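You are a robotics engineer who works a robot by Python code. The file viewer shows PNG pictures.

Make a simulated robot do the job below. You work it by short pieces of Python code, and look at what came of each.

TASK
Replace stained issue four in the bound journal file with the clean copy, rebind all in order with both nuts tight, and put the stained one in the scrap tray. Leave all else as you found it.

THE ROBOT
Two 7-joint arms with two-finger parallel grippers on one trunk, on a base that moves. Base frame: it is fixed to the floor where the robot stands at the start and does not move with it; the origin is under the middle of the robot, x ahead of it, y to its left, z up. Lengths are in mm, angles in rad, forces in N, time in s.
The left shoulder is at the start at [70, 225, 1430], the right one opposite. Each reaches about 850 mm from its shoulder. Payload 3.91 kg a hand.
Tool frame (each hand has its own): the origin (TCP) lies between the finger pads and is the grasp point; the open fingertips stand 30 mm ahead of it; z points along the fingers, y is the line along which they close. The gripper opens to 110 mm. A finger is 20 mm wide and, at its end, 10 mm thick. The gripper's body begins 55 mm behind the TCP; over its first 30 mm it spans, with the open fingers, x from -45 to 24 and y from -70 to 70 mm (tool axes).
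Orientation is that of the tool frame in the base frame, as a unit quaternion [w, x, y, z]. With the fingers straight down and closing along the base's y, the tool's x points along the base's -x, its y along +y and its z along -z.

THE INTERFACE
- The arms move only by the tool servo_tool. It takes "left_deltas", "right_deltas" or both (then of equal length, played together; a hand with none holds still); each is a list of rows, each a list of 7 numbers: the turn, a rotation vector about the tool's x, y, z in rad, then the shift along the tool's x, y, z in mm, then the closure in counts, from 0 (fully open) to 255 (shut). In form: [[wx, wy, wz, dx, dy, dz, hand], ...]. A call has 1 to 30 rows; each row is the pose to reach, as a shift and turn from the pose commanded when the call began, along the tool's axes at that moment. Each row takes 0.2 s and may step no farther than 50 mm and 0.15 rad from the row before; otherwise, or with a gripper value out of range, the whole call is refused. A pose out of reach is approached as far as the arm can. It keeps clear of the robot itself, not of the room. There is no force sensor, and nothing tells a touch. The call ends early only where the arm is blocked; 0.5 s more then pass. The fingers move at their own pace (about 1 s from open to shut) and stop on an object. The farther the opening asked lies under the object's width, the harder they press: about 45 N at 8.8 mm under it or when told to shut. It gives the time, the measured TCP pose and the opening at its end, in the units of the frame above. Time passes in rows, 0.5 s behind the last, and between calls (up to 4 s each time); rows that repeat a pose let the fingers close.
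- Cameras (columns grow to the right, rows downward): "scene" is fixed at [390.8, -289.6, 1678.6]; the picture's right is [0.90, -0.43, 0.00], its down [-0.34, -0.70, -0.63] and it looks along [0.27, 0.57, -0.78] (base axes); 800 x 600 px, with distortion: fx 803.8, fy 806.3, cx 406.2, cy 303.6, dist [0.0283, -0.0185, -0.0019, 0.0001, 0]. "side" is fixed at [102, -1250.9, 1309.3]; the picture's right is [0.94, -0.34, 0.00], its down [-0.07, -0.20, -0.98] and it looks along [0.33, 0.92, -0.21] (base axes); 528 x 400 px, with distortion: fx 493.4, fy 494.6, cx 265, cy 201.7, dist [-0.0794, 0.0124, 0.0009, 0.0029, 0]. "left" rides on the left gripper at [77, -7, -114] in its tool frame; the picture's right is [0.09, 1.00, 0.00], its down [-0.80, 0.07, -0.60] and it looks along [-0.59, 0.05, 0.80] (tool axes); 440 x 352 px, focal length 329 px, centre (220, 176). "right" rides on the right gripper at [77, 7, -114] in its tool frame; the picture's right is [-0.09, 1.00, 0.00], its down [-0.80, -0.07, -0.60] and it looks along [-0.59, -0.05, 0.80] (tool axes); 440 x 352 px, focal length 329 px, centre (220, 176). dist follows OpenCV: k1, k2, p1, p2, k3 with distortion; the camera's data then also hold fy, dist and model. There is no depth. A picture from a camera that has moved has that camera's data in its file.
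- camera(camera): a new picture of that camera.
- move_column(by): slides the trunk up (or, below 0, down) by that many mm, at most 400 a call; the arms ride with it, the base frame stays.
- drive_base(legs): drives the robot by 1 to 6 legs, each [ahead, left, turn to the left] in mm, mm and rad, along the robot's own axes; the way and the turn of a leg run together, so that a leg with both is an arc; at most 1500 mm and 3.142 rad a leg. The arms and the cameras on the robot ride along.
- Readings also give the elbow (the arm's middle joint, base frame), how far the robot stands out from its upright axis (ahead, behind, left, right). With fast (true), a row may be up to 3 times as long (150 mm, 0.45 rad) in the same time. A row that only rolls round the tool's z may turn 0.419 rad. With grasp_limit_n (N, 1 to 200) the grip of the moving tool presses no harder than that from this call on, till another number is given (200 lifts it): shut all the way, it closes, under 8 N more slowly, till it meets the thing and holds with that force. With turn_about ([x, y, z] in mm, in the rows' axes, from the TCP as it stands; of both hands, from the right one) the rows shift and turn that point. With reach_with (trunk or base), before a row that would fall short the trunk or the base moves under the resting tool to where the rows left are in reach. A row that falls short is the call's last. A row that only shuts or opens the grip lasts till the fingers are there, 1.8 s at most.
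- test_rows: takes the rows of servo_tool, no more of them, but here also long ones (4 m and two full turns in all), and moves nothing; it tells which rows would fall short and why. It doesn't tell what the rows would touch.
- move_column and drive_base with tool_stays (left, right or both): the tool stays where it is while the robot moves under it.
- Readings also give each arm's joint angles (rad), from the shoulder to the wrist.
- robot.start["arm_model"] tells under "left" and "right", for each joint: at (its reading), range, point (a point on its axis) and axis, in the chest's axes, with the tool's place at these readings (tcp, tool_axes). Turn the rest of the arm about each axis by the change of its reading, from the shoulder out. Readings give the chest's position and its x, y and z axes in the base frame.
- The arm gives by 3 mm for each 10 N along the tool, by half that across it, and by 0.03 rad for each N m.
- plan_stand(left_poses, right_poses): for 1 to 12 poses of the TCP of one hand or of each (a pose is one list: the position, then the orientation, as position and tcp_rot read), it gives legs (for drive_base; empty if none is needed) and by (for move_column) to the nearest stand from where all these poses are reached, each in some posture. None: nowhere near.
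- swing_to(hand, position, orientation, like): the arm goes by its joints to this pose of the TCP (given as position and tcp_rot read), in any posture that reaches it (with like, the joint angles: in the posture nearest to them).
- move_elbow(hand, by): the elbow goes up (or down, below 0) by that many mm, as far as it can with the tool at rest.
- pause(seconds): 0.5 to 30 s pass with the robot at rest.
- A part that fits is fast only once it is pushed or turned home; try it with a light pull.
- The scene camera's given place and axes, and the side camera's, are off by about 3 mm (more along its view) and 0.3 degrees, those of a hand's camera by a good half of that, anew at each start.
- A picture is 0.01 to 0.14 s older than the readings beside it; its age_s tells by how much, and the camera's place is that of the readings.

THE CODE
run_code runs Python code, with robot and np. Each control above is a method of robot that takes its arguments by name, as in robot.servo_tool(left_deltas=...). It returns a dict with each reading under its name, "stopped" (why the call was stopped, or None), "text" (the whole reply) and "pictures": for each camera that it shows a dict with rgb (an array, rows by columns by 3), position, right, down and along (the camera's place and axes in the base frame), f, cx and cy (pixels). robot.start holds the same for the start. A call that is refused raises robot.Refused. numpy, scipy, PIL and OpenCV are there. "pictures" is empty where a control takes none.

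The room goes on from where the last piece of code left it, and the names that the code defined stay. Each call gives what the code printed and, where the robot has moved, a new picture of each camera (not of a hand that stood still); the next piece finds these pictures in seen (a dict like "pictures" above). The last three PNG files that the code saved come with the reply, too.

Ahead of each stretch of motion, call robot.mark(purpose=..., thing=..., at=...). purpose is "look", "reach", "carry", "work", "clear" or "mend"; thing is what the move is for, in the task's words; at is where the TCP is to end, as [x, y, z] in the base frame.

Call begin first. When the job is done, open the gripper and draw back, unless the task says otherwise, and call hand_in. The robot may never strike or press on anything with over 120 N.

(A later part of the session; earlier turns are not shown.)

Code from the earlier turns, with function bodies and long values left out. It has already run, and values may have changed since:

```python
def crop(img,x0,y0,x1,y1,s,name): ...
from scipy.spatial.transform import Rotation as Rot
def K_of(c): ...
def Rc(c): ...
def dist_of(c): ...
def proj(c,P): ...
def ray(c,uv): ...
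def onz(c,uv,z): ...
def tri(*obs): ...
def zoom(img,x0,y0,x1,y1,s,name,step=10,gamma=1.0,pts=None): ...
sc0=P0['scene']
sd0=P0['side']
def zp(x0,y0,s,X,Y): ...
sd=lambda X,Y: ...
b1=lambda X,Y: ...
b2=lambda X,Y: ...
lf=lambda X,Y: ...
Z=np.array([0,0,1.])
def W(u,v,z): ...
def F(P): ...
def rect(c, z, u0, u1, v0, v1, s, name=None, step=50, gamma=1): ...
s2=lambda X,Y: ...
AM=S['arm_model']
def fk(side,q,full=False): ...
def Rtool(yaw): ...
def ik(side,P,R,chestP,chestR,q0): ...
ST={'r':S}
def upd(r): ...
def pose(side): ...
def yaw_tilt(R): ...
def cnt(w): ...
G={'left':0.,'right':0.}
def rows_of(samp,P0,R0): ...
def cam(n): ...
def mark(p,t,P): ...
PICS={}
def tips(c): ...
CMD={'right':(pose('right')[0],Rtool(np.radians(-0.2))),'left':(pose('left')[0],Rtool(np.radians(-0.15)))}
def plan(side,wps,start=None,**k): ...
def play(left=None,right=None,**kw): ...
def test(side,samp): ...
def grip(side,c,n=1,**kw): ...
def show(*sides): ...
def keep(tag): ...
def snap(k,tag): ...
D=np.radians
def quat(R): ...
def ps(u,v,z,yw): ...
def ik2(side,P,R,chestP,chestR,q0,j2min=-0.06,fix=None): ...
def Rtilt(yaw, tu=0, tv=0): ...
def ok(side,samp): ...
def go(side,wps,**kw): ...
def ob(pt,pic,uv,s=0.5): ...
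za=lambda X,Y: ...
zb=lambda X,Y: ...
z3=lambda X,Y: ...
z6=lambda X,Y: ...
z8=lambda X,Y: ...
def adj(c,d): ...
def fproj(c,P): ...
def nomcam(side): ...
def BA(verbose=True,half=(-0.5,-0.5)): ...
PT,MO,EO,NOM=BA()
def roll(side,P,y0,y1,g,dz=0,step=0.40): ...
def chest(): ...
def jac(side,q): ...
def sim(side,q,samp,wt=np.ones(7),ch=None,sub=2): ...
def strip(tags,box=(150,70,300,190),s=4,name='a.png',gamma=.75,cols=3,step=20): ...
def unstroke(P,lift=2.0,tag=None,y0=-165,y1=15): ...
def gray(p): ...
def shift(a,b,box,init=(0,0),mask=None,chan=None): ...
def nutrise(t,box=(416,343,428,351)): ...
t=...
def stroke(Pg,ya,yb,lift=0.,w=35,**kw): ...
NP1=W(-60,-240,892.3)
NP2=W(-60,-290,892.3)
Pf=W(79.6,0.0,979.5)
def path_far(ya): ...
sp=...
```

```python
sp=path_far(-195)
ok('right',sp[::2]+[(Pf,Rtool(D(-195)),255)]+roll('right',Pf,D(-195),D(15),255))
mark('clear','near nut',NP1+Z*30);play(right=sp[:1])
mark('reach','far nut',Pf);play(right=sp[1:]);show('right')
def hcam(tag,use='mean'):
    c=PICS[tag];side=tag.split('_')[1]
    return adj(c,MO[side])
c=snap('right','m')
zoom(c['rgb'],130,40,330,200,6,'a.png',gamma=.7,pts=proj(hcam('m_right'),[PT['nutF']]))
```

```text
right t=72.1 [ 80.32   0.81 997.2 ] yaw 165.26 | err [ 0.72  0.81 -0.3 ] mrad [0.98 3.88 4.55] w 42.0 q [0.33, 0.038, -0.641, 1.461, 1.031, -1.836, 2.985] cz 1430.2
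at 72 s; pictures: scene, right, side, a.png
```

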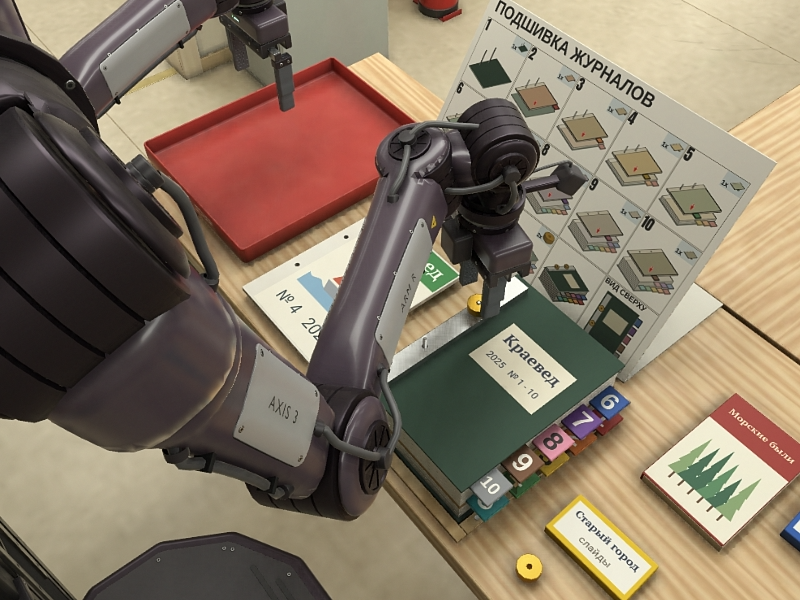

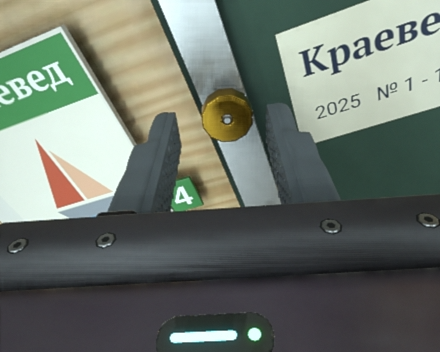

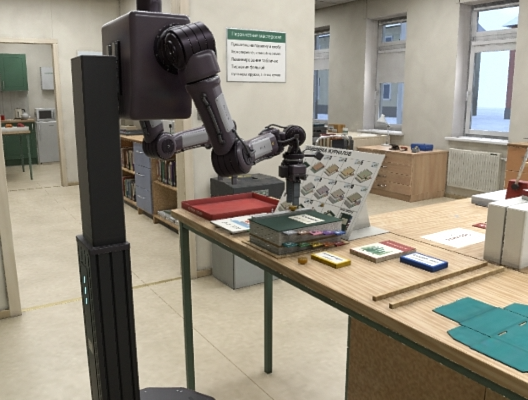

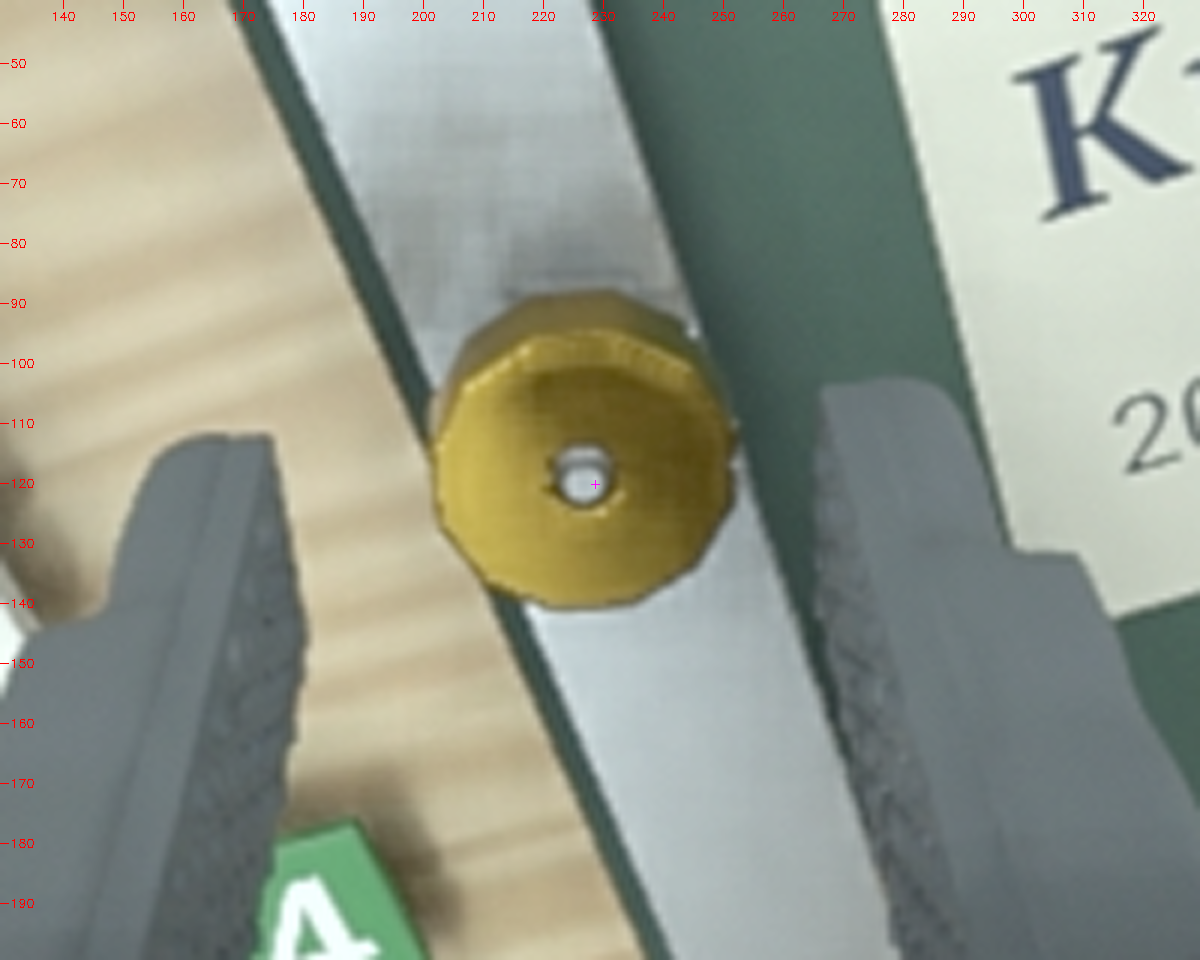

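```python
TC={s:adj(NOM[s],MO[s]) for s in NOM}   # hand cameras in the tool frame
def intool(side,uv,zt): return onz(TC[side],uv,zt)
print('near nut when gripped',intool('right',(221.8,135.6),19.3))
p=intool('right',(226.6,119.0),37.3);print(p)
d=CMD['right'][1]@np.array([p[0],p[1],0]);Pf=CMD['right'][0]+d;Pf[2]=979.5;print(F(Pf))
sp=plan('right',[dict(P=Pf,v=15)])
ok('right',sp+roll('right',Pf,D(-195),D(15),255))
play(right=sp);snap('right','m1')
mark('work','far nut',Pf)
play(right=[(Pf,Rtool(D(-195)),255),(Pf,Rtool(D(-187)),255)]+roll('right',Pf,D(-187),D(15),255,step=.41));show('right')
snap('right','n1');snap('scene','n1')
for n in range(1,4):
    stroke(Pf+Z*0.47*n,-195,15,lift=0.5);snap('scene','n%d'%(n+1));snap('right','n%d'%(n+1));show('right')
strip(['0_scene','n1_scene','n4_scene'],box=(458,284,498,326),s=11,step=10,gamma=1)
strip(['m1_right','n1_right','n4_right'],box=(188,95,258,165),s=7,name='b.png',step=10)
```

```text
near nut when gripped [ 1.24 -0.09 19.3 ]
[ 0.5   2.38 37.3 ]
[ 79.47  -2.42 979.5 ]
right t=76.0 [ 80.12  -2.22 980.5 ] yaw 15.35 | err [0.66 0.2  1.  ] mrad [ 2.03 -1.97  6.12] w 24.4 q [0.169, -0.103, -0.182, 1.529, -0.469, -1.724, 0.387] cz 1429.5
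right t=82.3 [ 80.27  -2.46 980.9 ] yaw 15.35 | err [ 0.81 -0.04  0.43] mrad [-2.06  3.97  6.12] w 25.6 q [0.169, -0.096, -0.199, 1.529, -0.401, -1.726, 0.339] cz 1429.8
right t=88.6 [ 79.54  -2.09 980.6 ] yaw 15.24 | err [ 0.07  0.34 -0.34] mrad [-1.97 -2.03  4.18] w 25.6 q [0.168, -0.099, -0.187, 1.531, -0.447, -1.723, 0.374] cz 1430.1
right t=94.6 [ 79.88  -1.96 981.8 ] yaw 15.10 | err [0.41 0.46 0.39] mrad [-1.97 -2.03  1.76] w 23.8 q [0.168, -0.098, -0.192, 1.534, -0.419, -1.724, 0.351] cz 1430.1
at 95 s; pictures: scene, right, side, a.png, b.png
```

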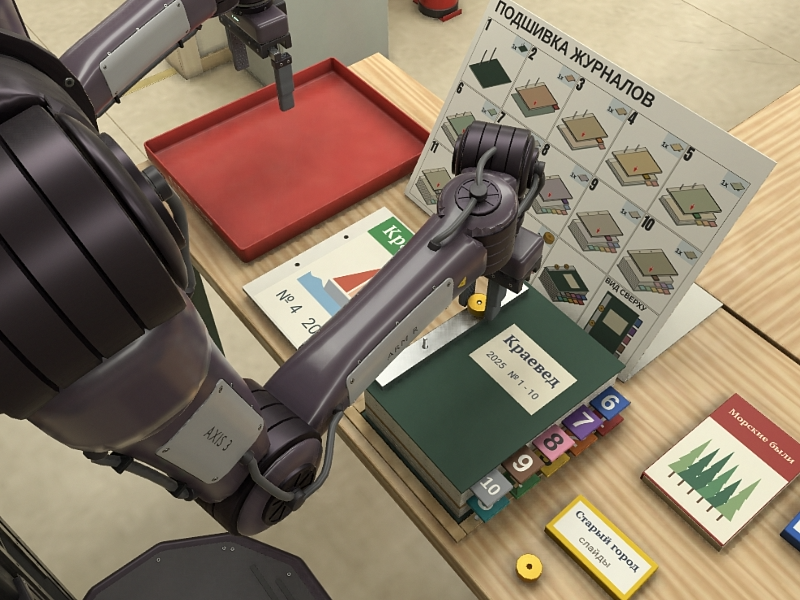

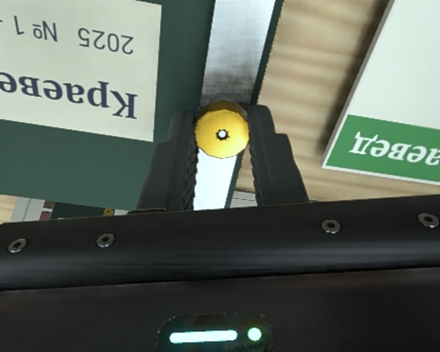

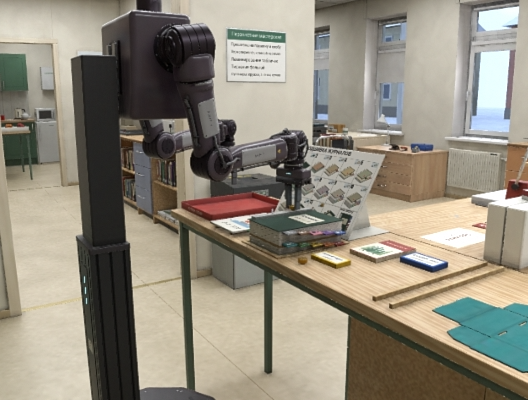

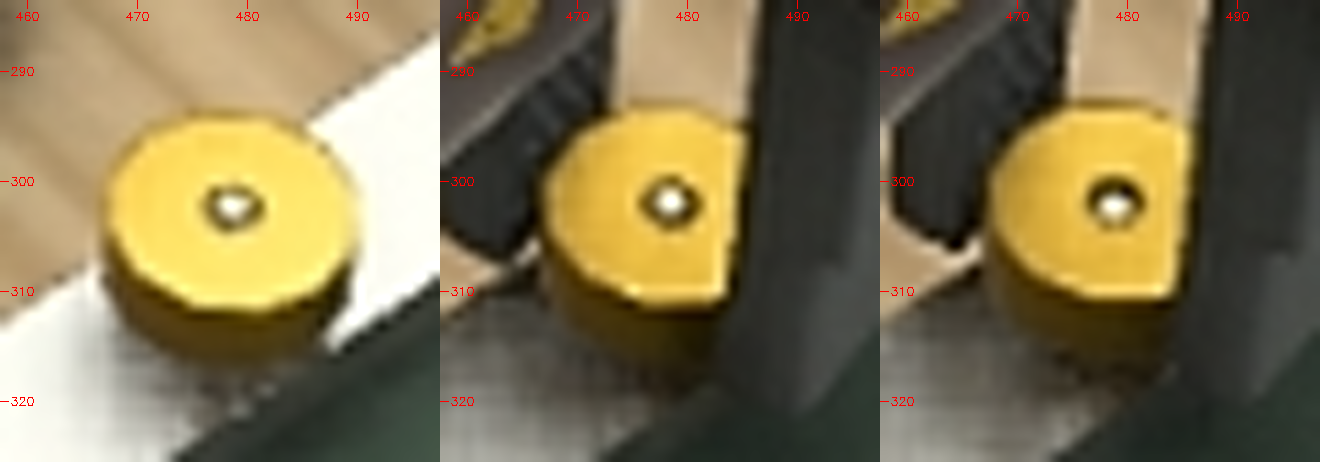

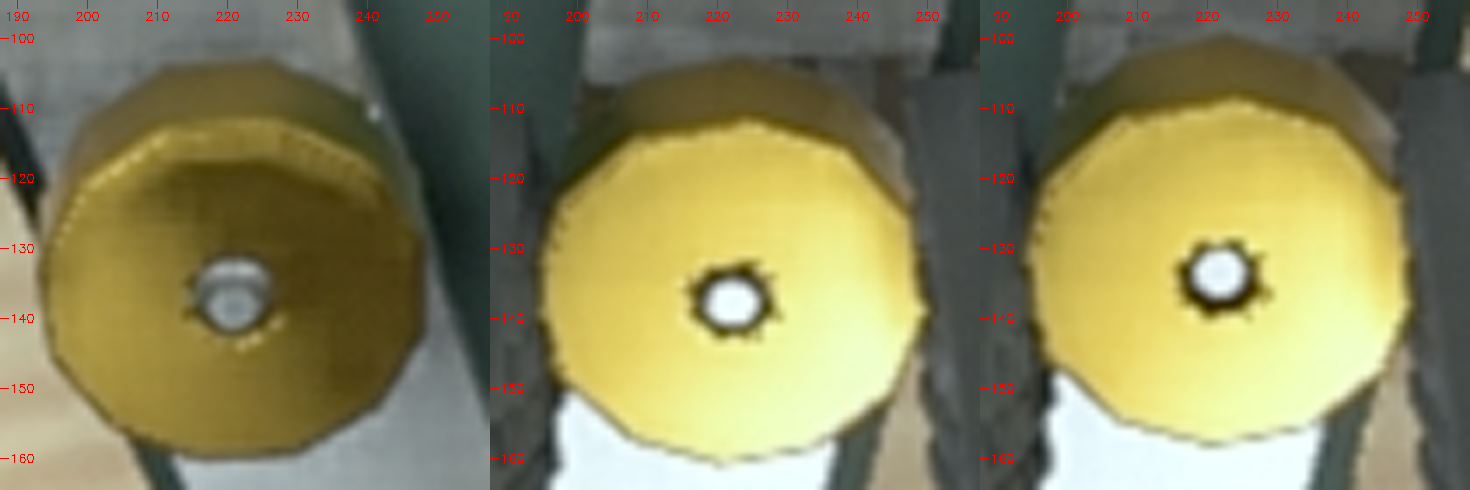

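```python
hs=[1.8]
for n in range(4,10):
    stroke(Pf+Z*0.47*n,-195,15,lift=0.5 if n<6 else 2.2);snap('scene','n%d'%(n+1));snap('right','n%d'%(n+1));show('right')
    h=shift(sc0,PICS['n%d_scene'%(n+1)],(470,307,482,315),init=(0,-.58*hs[-1]));hs.append(-h[0][1]/.58);print(n+1,round(hs[-1],2),h[1])
    if n>=6 and hs[-1]-hs[-2]>1.3: break
t='n%d'%(n+1)
strip(['0_scene','n6_scene',t+'_scene'],box=(458,284,498,326),s=11,step=10,gamma=1)
strip(['n4_right','n6_right',t+'_right'],box=(188,95,258,165),s=7,name='b.png',step=10)
```

```text
right t=100.4 [ 79.64  -2.52 982.2 ] yaw 15.13 | err [ 0.18 -0.1   0.32] mrad [-4.03  1.94  2.25] w 25.4 q [0.169, -0.096, -0.202, 1.536, -0.393, -1.733, 0.333] cz 1429.3
5 2.04 8.1
right t=106.5 [ 80.05  -2.52 982.1 ] yaw 15.13 | err [ 0.59 -0.09 -0.25] mrad [ 0.03 -2.    2.25] w 25.7 q [0.166, -0.098, -0.194, 1.538, -0.41, -1.726, 0.346] cz 1430.2
6 2.35 8.9
STOPPED: stopped in row 22 (right hand): the arm was blocked (arm near the robot's body); the commanded pose is now the measured one
time: 112.7
left_position: [626.8, 673.0, 996.3]
left_tcp_rot: [-0.001, -0.113, 0.994, -0.001]
left_gripper_width: 109.9
left_joint angles: [0.262, 0.11, 0.339, 1.459, 0.094, -1.742, -0.447]
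left_elbow: [325.4, 468.0, 1148.3]
right_position: [714.4, 194.0, 983.1]
right_tcp_rot: [0.0, -0.118, 0.993, 0.0]
right_gripper_width: 24.0
right_joint angles: [0.162, -0.084, -0.23, 1.548, -0.286, -1.728, 0.511]
right_elbow: [404.6, 16.0, 1137.6]
right joints allow a turn about the tool's z of: [3.665, -0.175]
trunk travel left (down, up): [-925.0, 15.0]
robot x, y, heading: [225.0, 175.6, 0.224]
stands out: [552.0, 265.0, 466.0, 283.0]
chest position: [229.3, 175.5, 1430.1]
chest axes: [[0.9745, 0.2245, -0.0033], [-0.2245, 0.9745, -0.0009], [0.003, 0.0017, 1.0]]
stopped in row 22 (right hand): the arm was blocked (arm near the robot's body); the commanded pose is now the measured one
Traceback (most recent call last):
  File "code31", line 4, in <module>
    stroke(Pf+Z*0.47*n,-195,15,lift=0.5 if n<6 else 2.2);snap('scene','n%d'%(n+1));snap('right','n%d'%(n+1));show('right')
    ~~~~~~^^^^^^^^^^^^^^^^^^^^^^^^^^^^^^^^^^^^^^^^^^^^^^
  File "code25", line 9, in stroke
    return play(right=sp,**kw)
  File "code9", line 16, in play
    if r.get('stopped'): print(r['text']);raise RuntimeError('stopped')
                                          ^^^^^^^^^^^^^^^^^^^^^^^^^^^^^
RuntimeError: stopped
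at 113 s; pictures: scene, right, side
```

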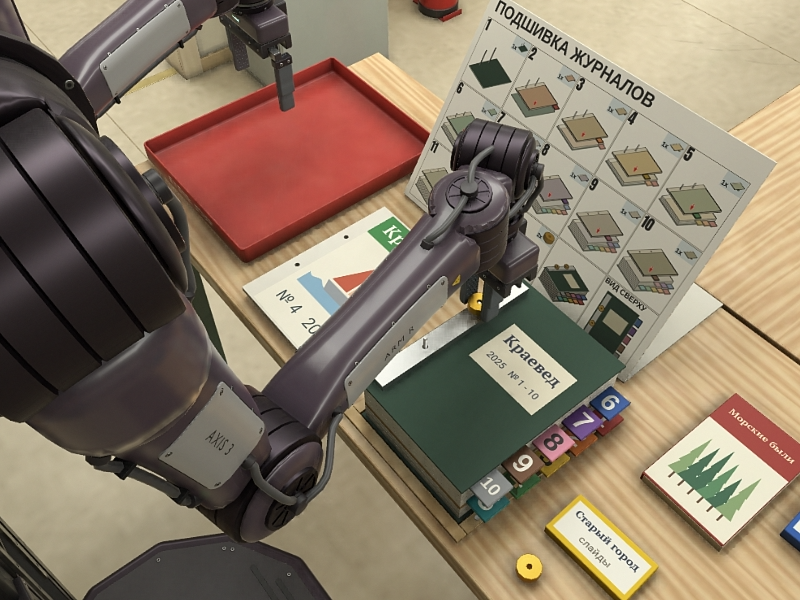

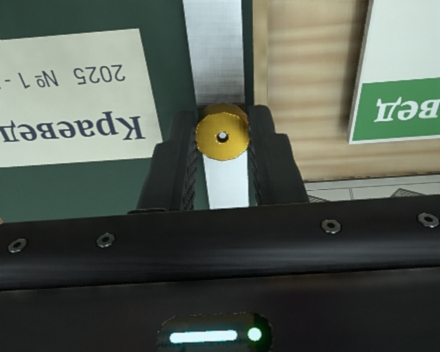

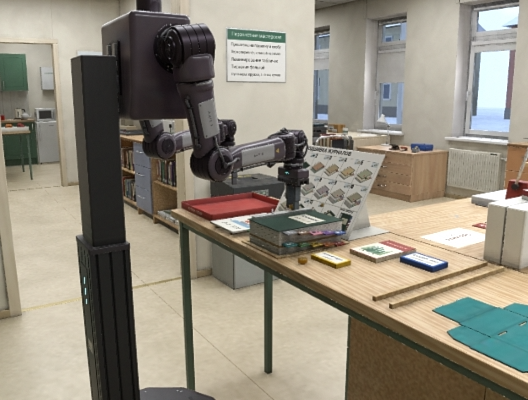

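```python
CMD['right']=pose('right');G['right']=255.;show('right')
snap('scene','n7');snap('right','n7')
Pf=W(79.5,-2.3,979.5)
def farrise(t):
    h=shift(sc0,PICS[t+'_scene'],(469,306,477,314),init=(0,-.58*hs[-1]));return -h[0][1]/.58,h[1]
hs.append(farrise('n7')[0]);print(hs)
for n in range(7,10):
    stroke(Pf+Z*0.46*n,-195,-15,lift=2.2);t='n%d'%(n+1);snap('scene',t);snap('right',t);show('right')
    hs.append(farrise(t)[0]);print(n+1,round(hs[-1],2))
    if hs[-1]-hs[-2]>1.2: break
strip(['0_scene','n7_scene',t+'_scene'],box=(458,284,498,326),s=11,step=10,gamma=1)
strip(['n4_right','n7_right',t+'_right'],box=(188,95,258,165),s=7,name='b.png',step=10)
```

```text
right t=112.7 [ 78.86  -2.34 983.1 ] yaw 0.30 | err [0. 0. 0.] mrad [0. 0. 0.] w 24.0 q [0.162, -0.084, -0.23, 1.548, -0.286, -1.728, 0.511] cz 1430.1
[1.8, np.float64(2.0376754448538756), np.float64(2.3504504415427916), np.float64(2.6810802589886964)]
right t=118.2 [ 78.78  -3.55 983.4 ] yaw -14.62 | err [-0.72 -1.25 -1.52] mrad [6.31 0.48 6.55] w 25.5 q [0.161, -0.068, -0.274, 1.56, -0.113, -1.731, 0.644] cz 1429.9
8 4.49
at 118 s; pictures: scene, right, side, a.png, b.png
```

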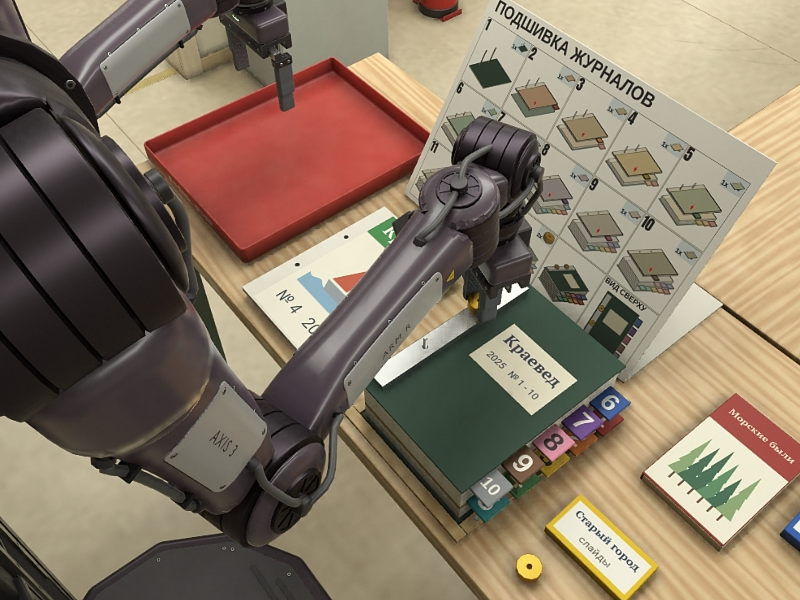

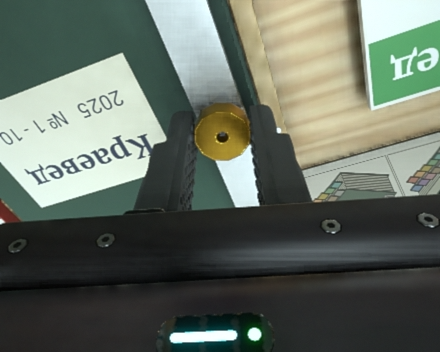

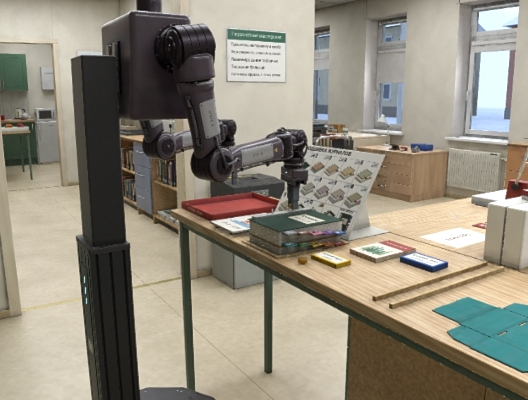

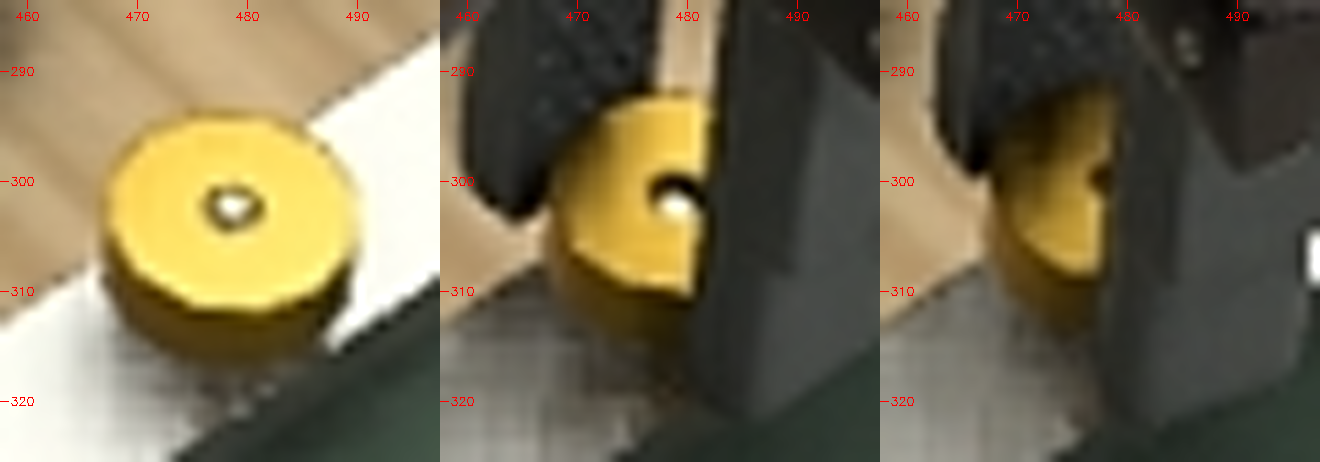

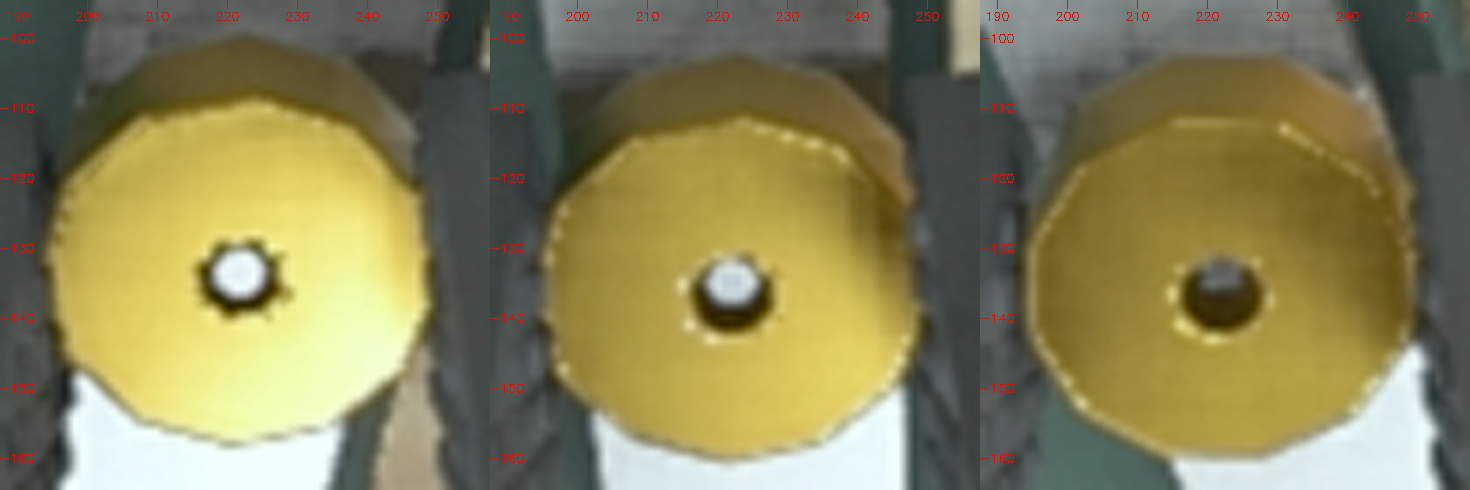

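```python
P=CMD['right'][0]
mark('carry','far nut',NP2)
play(right=[(P+Z*4,Rtool(D(-15)),255)]);show('right')
s=snap('scene','o');snap('right','o')
print('bar',shift(sc0,s,(505,280,530,300)),'label',shift(sc0,s,(500,345,540,400)))
strip(['n8_scene','o_scene'],box=(458,284,498,326),s=11,step=10,gamma=1)
strip(['n8_right','o_right'],box=(188,95,258,165),s=7,name='b.png',step=10)
```

```text
right t=119.0 [ 79.67  -1.09 988.3 ] yaw -14.85 | err [ 0.17  1.21 -0.62] mrad [4.37 0.96 2.55] w 25.5 q [0.162, -0.07, -0.274, 1.567, -0.11, -1.742, 0.646] cz 1429.9
bar (array([-0.23,  1.3 ]), 51.1) label (array([0.05, 0.27]), 6.4)
at 119 s; pictures: scene, right, side, a.png, b.png
```

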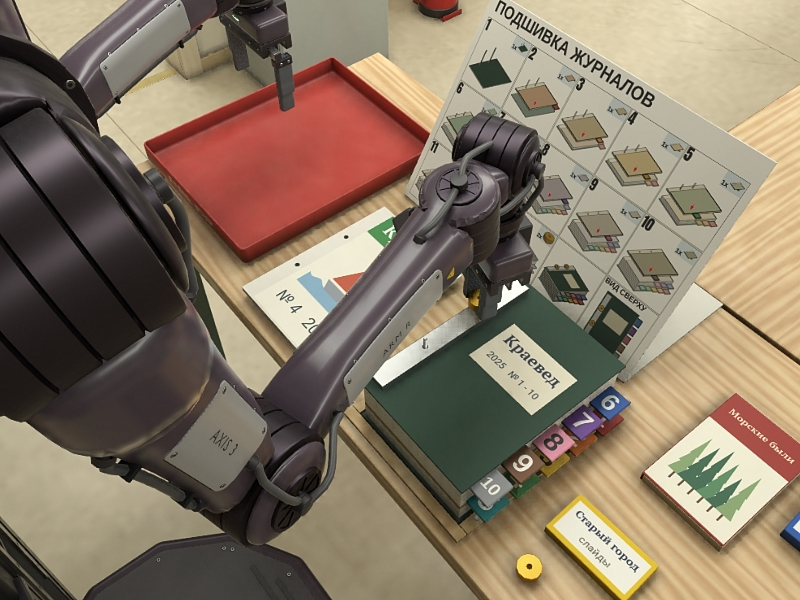

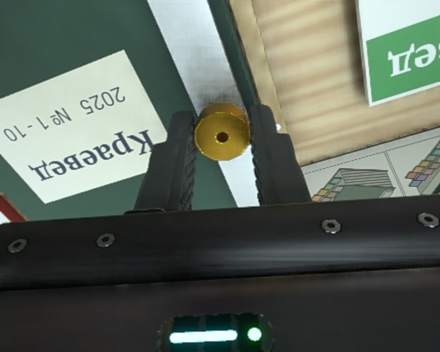

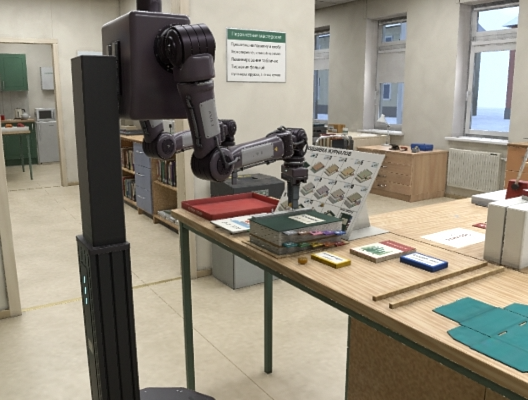

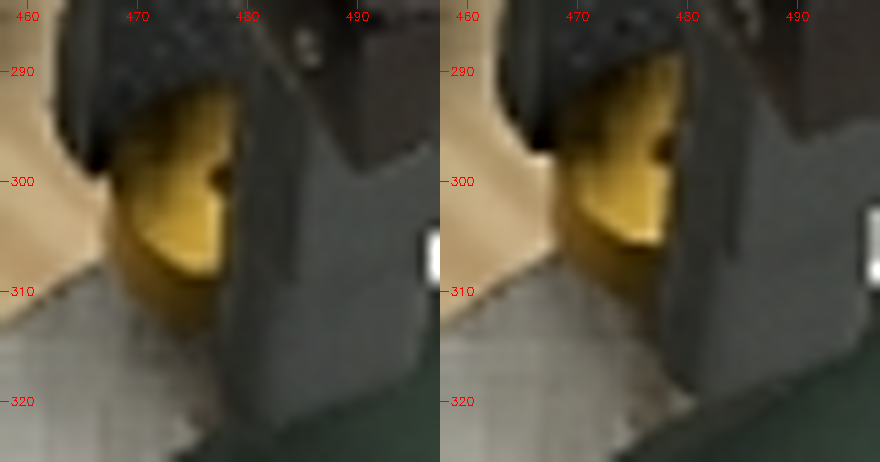

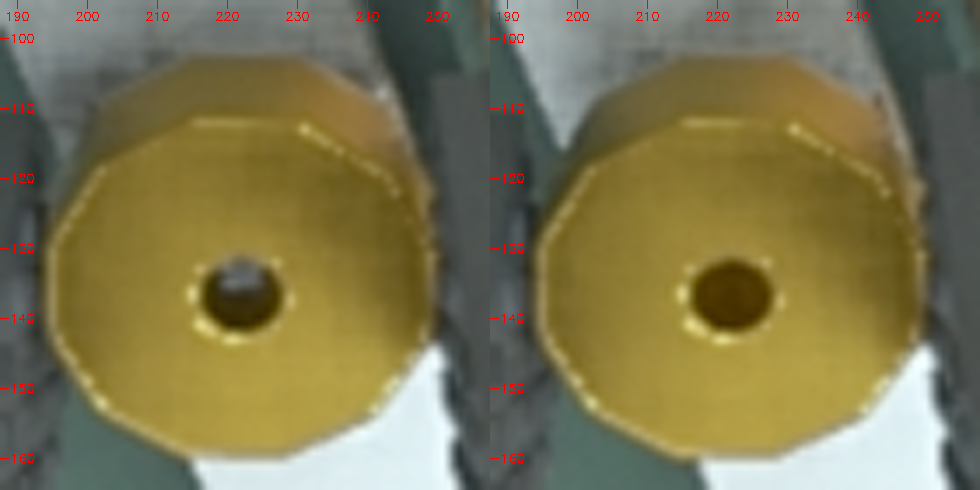

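```python
NP2=W(-60,-290,893.8)
P=CMD['right'][0]
sp=plan('right',[dict(P=P+Z*14,R=Rtool(D(-25)),v=14),dict(P=P+Z*24,R=Rtool(D(-32)),b=10),dict(P=W(-50,-280,990),R=Rtool(D(-105)),b=60,wr=.14),dict(P=NP2+Z*14,R=Rtool(D(-120))),dict(P=NP2,v=12)])
print(len(sp));print(sim('right',ST['r']['right_joint angles'],sp)[[0,5,10,-1]])
mark('carry','far nut',NP2)
play(right=ok('right',sp));show('right')
```

```text
17
[[ 0.17 -0.07 -0.29  1.56 -0.09 -1.75  0.67]
 [ 0.03  0.03 -0.2   1.79  0.14 -1.81  0.98]
 [-0.19  0.04  0.15  1.95  0.35 -1.78  1.09]
 [-0.15 -0.12  0.43  1.68  0.48 -1.48  1.16]]
right t=122.9 [ -60.55 -289.43  893.8 ] yaw -120.24 | err [-0.55  0.57  0.  ] mrad [ 1.84  0.79 -4.24] w 25.5 q [-0.164, -0.119, 0.438, 1.696, 0.445, -1.489, 1.199] cz 1430.3
at 123 s; pictures: scene, right, side
```

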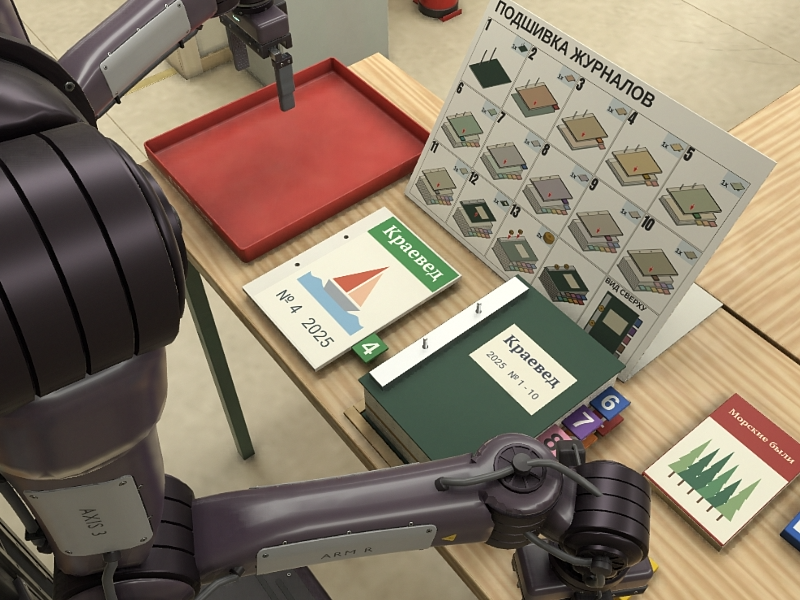

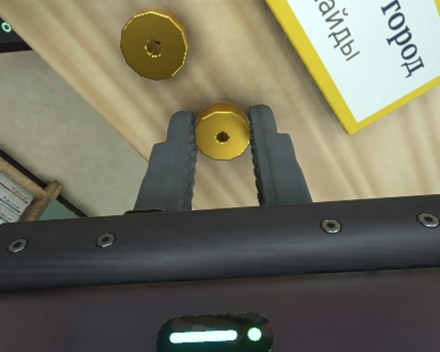

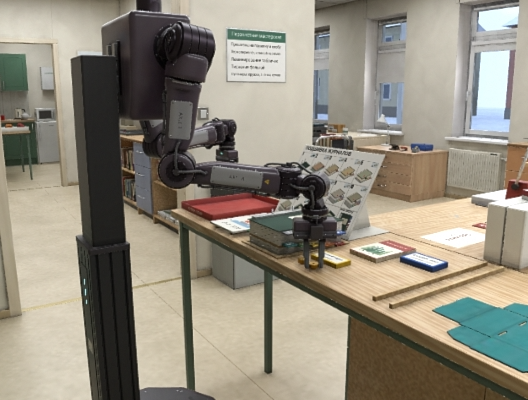

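```python
keep('p')
SC=lambda c: adj(c,MO['scene']);SD=lambda c: adj(c,MO['side'])
sdc=SD(sd0);scc=SC(sc0)
zoom(sd0['rgb'],360,285,410,315,24,'a.png',step=5,gamma=.9)
zoom(sd0['rgb'],340,230,515,280,8,'b.png',step=10,gamma=.9)
zoom(sc0['rgb'],530,380,800,600,5,'c.png',step=10)
```

```text
at 123 s; pictures: a.png, b.png, c.png
```

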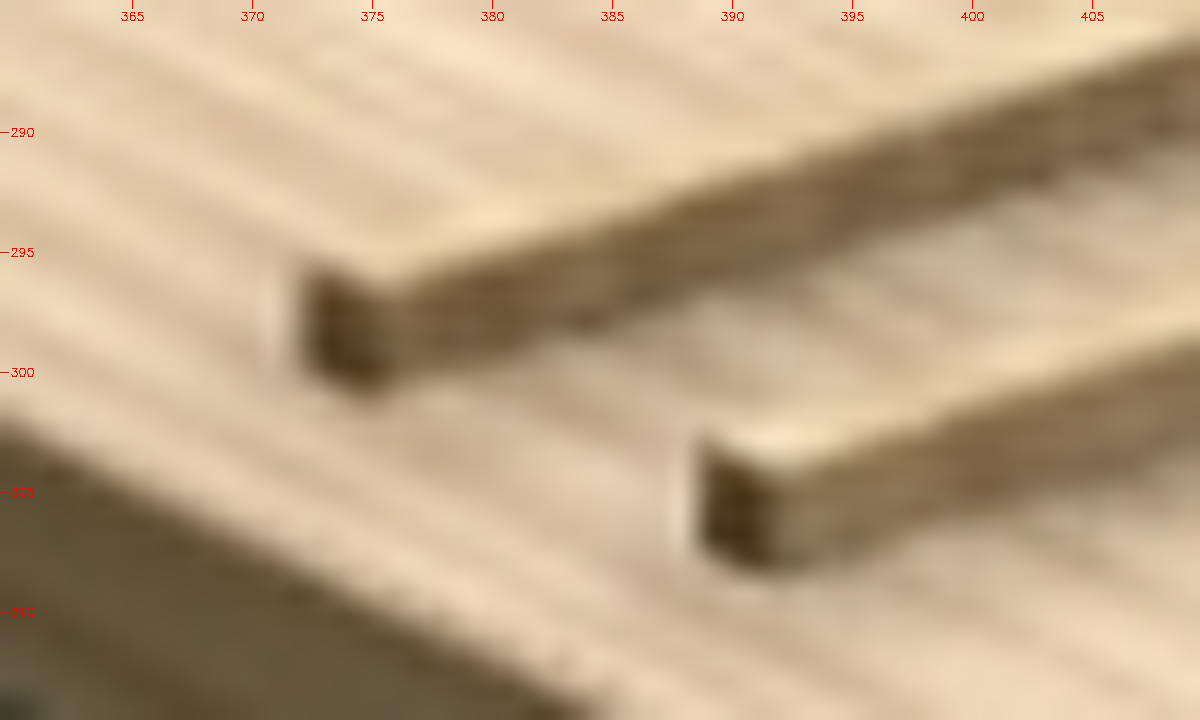

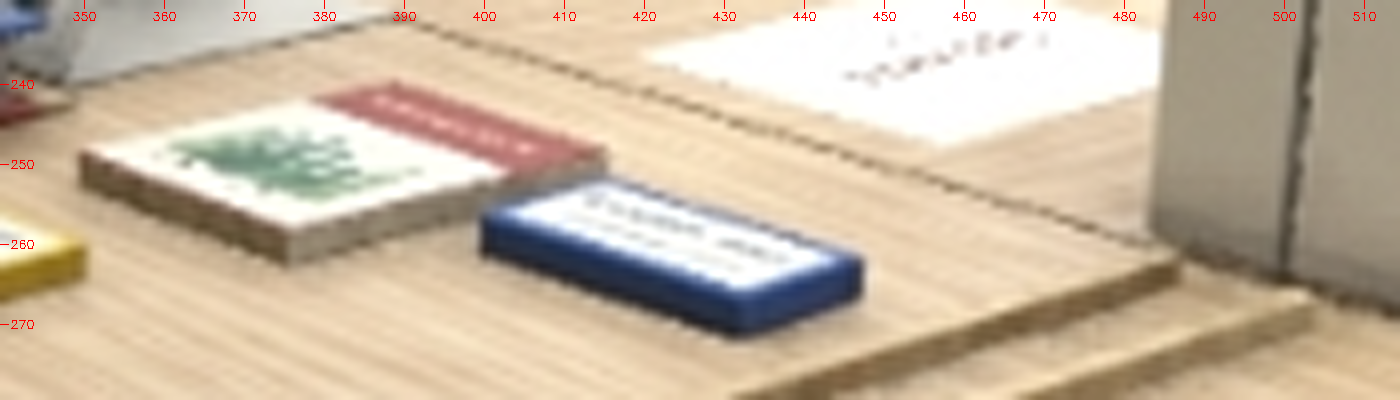

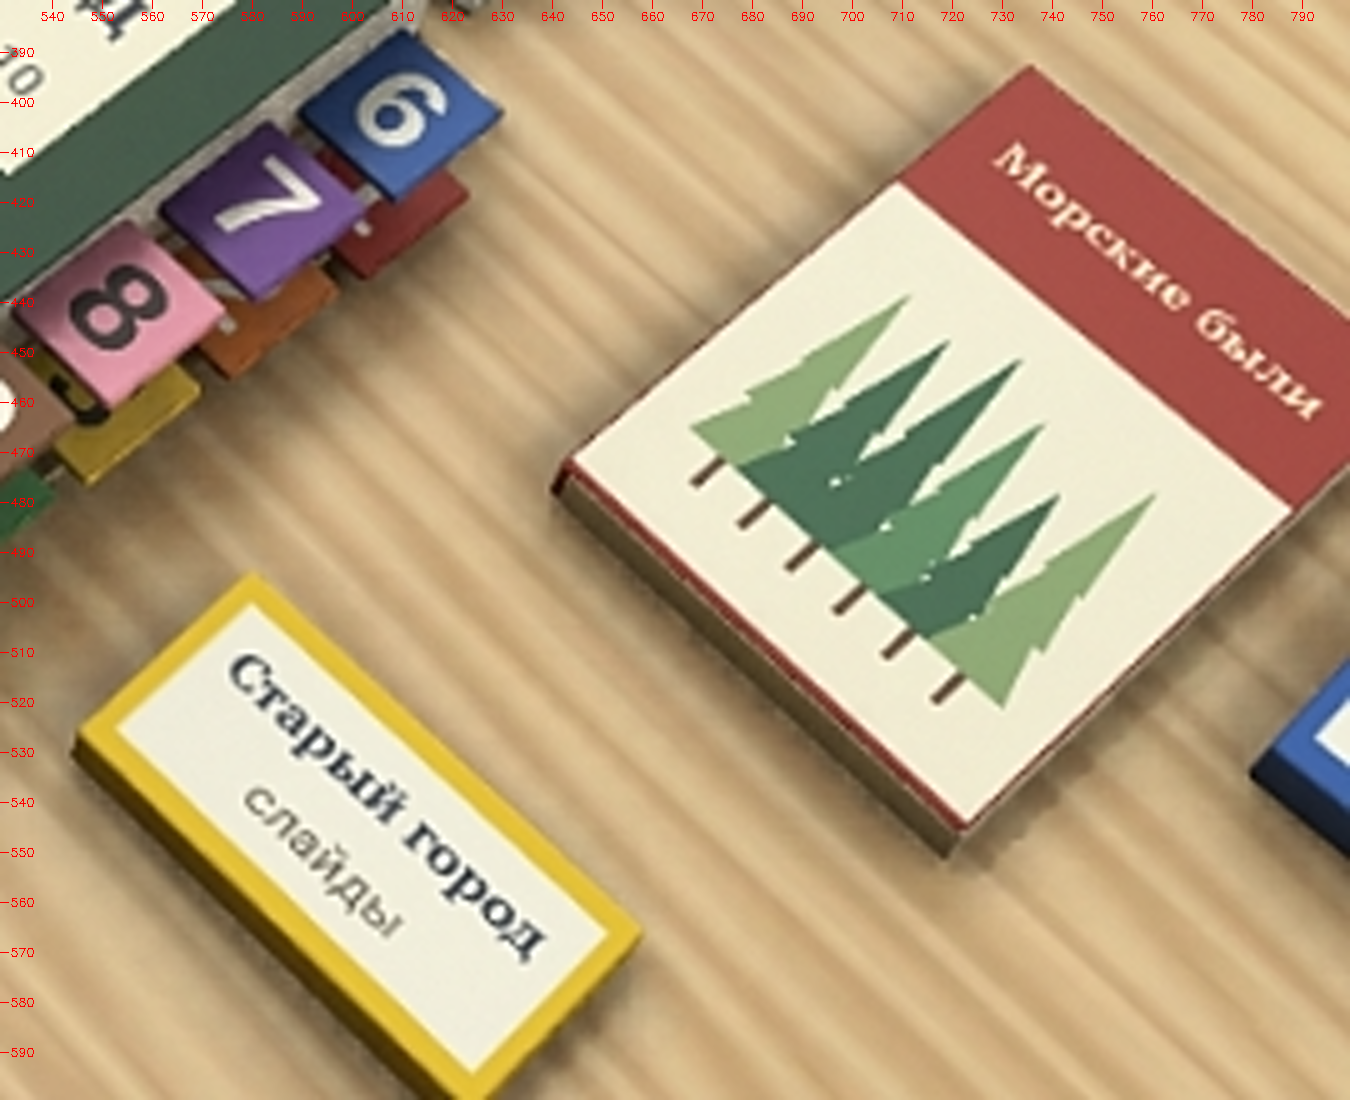

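```python
za=lambda X,Y:zp(360,285,24,X,Y);zb=lambda X,Y:zp(340,230,8,X,Y);zc=lambda X,Y:zp(530,380,5,X,Y)
print('book NR top',F(tri((scc,zc(962,832)),(sdc,zb(290,232)))[0]),'bottom',F(tri((scc,zc(946,858)),(sdc,zb(290,266)))[0]))
print('book NL top',F(tri((scc,zc(568,458)),(sdc,zb(80,155)))[0]),'bottom',F(tri((scc,zc(553,490)),(sdc,zb(80,186)))[0]))
print('yellow FR top',F(tri((scc,zc(645,932)),(sdc,zb(86,245)))[0]),'NL',F(tri((scc,zc(76,735)),(sdc,sd(1000,538)))[0]))
def height(c,ub,ut,z0):
    B=onz(c,ub,z0);zs=np.linspace(z0,z0+40,401);e=[np.linalg.norm(proj(c,[B[0],B[1],z])[0]-ut) for z in zs];return F(B),zs[np.argmin(e)]-z0
for z0 in(858.5,):
    print('lath1',height(sdc,za(375,402),za(375,297),z0),F(onz(sdc,za(302,365),z0)))
    print('lath2',height(sdc,za(775,578),za(775,470),z0),F(onz(sdc,za(697,540),z0)))
    print('far',F(onz(sdc,zb(1180,282),z0)),F(onz(sdc,zb(1312,322),z0)))
    print('yellow',height(sdc,zb(86,278),zb(86,245),z0),'book',height(sdc,zb(290,266),zb(290,232),z0),'blue',height(sdc,zb(745,338),zb(745,292),z0))
    print('teal',F(onz(sdc,s2(661,655),z0)),F(onz(sdc,s2(840,586),z0)))
def sim(side,q,samp,ch=None,sub=2):
    cp,cR=ch or chest();q=np.array(q,float);out=[];rg=np.array(AM[side]['range'])
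    for P,R,g in samp:
        Pl=cR.T@(P-cp);Rl=cR.T@R
        for it in range(sub+3):
            T,A,J=jac(side,q);e=np.r_[(Pl-T)/1000,Rot.from_matrix(Rl@A.T).as_rotvec()]
            if it<sub: e=e/(sub-it)
            wt=np.ones(7)
            for rep in range(3):
                Jw=J*wt;dq=wt*(Jw.T@np.linalg.solve(Jw@Jw.T+1e-6*np.eye(6),e))
                bad=((q+dq>rg[:,1]-.015)&(dq>0))|((q+dq<rg[:,0]+.015)&(dq<0))
                if not (bad&(wt>0)).any(): break
                wt[bad]=0
            q=np.clip(q+dq,rg[:,0],rg[:,1])
        out.append(np.r_[q,np.linalg.norm(fk(side,q)[0]-Pl)])
    return np.array(out)
for y0 in(-180,0):
    sp=plan('right',[dict(P=NP2+Z*110),dict(P=W(39,-2,1000),R=Rtool(D(y0))),dict(P=W(39,-2,967)),dict(P=W(39,-2,1010)),dict(P=W(60,-548,1000),R=Rtool(D(y0-90))),dict(P=W(72,-548,906))])
    o=sim('right',ST['r']['right_joint angles'],sp);print(y0);print(o[::4],o[-1])
```

```text
book NR top [ 110.73 -349.96  871.97] bottom [ 110.61 -350.7   859.84]
book NL top [ 112.6  -242.75  871.23] bottom [ 111.23 -243.94  859.71]
yellow FR top [  42.51 -322.48  872.47] NL [ -16.25 -220.94  871.5 ]
lath1 (array([ -77.86, -536.  ,  858.5 ]), np.float64(10.5)) [ -77.37 -525.94  858.5 ]
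lath2 (array([ -76.13, -584.61,  858.5 ]), np.float64(10.5)) [ -75.85 -574.81  858.5 ]
far [ 358.85 -531.46  858.5 ] [ 359.58 -580.7   858.5 ]
yellow (array([  46.46, -318.25,  858.5 ]), np.float64(11.899999999999977)) book (array([ 114.19, -347.88,  858.5 ]), np.float64(12.299999999999955)) blue (array([ 187.58, -483.01,  858.5 ]), np.float64(15.899999999999977))
teal [ -11.84 -640.4   858.5 ] [ 118.86 -637.92  858.5 ]
-180
[[-0.17 -0.1   0.42  1.72  0.45 -1.52  1.21  0.  ]
 [-0.23  0.11  0.13  1.99  0.58 -1.82  1.61  0.  ]
 [-0.02  0.21 -0.39  1.87  0.76 -1.84  2.44  0.  ]
 [ 0.18  0.08 -0.63  1.61  0.88 -1.79  2.88  0.  ]
 [ 0.13  0.25 -0.36  1.71  1.   -1.9   2.91  0.  ]
 [ 0.19  0.28  0.04  1.51  1.09 -1.88  2.85  0.  ]
 [ 0.51  0.35  0.44  1.    1.05 -1.64  2.89  0.  ]
 [ 0.85  0.48  0.91  0.33  0.88 -1.02  2.97 27.67]] [ 0.84  0.47  0.93  0.33  0.88 -1.    2.97 33.39]
0
[[-0.17 -0.1   0.42  1.72  0.45 -1.52  1.21  0.  ]
 [-0.23  0.04  0.26  2.    0.43 -1.81  1.24  0.  ]
 [-0.21  0.04  0.08  2.    0.27 -1.8   1.06  0.  ]
 [-0.14  0.03 -0.08  1.94  0.1  -1.8   0.86  0.  ]
 [-0.04 -0.01 -0.21  1.83 -0.07 -1.8   0.64  0.  ]
 [ 0.05 -0.05 -0.29  1.67 -0.19 -1.74  0.48  0.  ]
 [ 0.01 -0.02  0.04  1.8  -0.1  -1.81  0.45  0.  ]
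 [ 0.14  0.06  0.41  1.64  0.01 -1.79  0.45  0.  ]
 [ 0.38  0.31  0.62  1.19  0.12 -1.68  0.55  0.  ]
 [ 0.81  0.63  0.5   0.15 -0.03 -1.13  0.81  0.88]] [ 0.74  0.59  0.56  0.25  0.04 -1.16  0.74  7.84]
at 123 s; pictures: none, as the robot has not moved
```

```python
print('blue NL',F(onz(scc,zc(1266,755),874.5)),F(onz(scc,zc(1252,775),858.5)))
Pb=W(39.3,-2.0,967.3)
sp=plan('right',[dict(P=NP2+Z*30,g=cnt(46),v=25),dict(P=W(-45,-270,1015),R=Rtool(D(-135)),b=50),dict(P=Pb+Z*45,R=Rtool(D(-177)),b=25,wr=.14),dict(P=Pb+Z*18,R=Rtool(D(-180)))])
ok('right',sp+[(Pb,Rtool(D(-180)),255)])
mark('clear','far nut',NP2+Z*30);grip('right',cnt(42))
mark('reach','cover',Pb);play(right=sp);show('right')
c=snap('right','q')
zoom(c['rgb'],130,0,330,215,5,'a.png',gamma=.7,pts=proj(hcam('q_right'),[PT['nutF'],PT['nutN'],W(39.3,-14,944),W(39.3,10,944)]))
```

```text
blue NL [ 171.64 -379.    874.5 ] [ 175.9  -379.37  858.5 ]
right t=126.3 [ 34.97  -3.3  986.  ] yaw 179.85 | err [-4.33 -1.3   0.7 ] mrad [-2.22 -1.76 -2.64] w 45.6 q [0.164, 0.098, -0.632, 1.646, 0.869, -1.799, 2.899] cz 1431.0
at 126 s; pictures: scene, right, side, a.png
```

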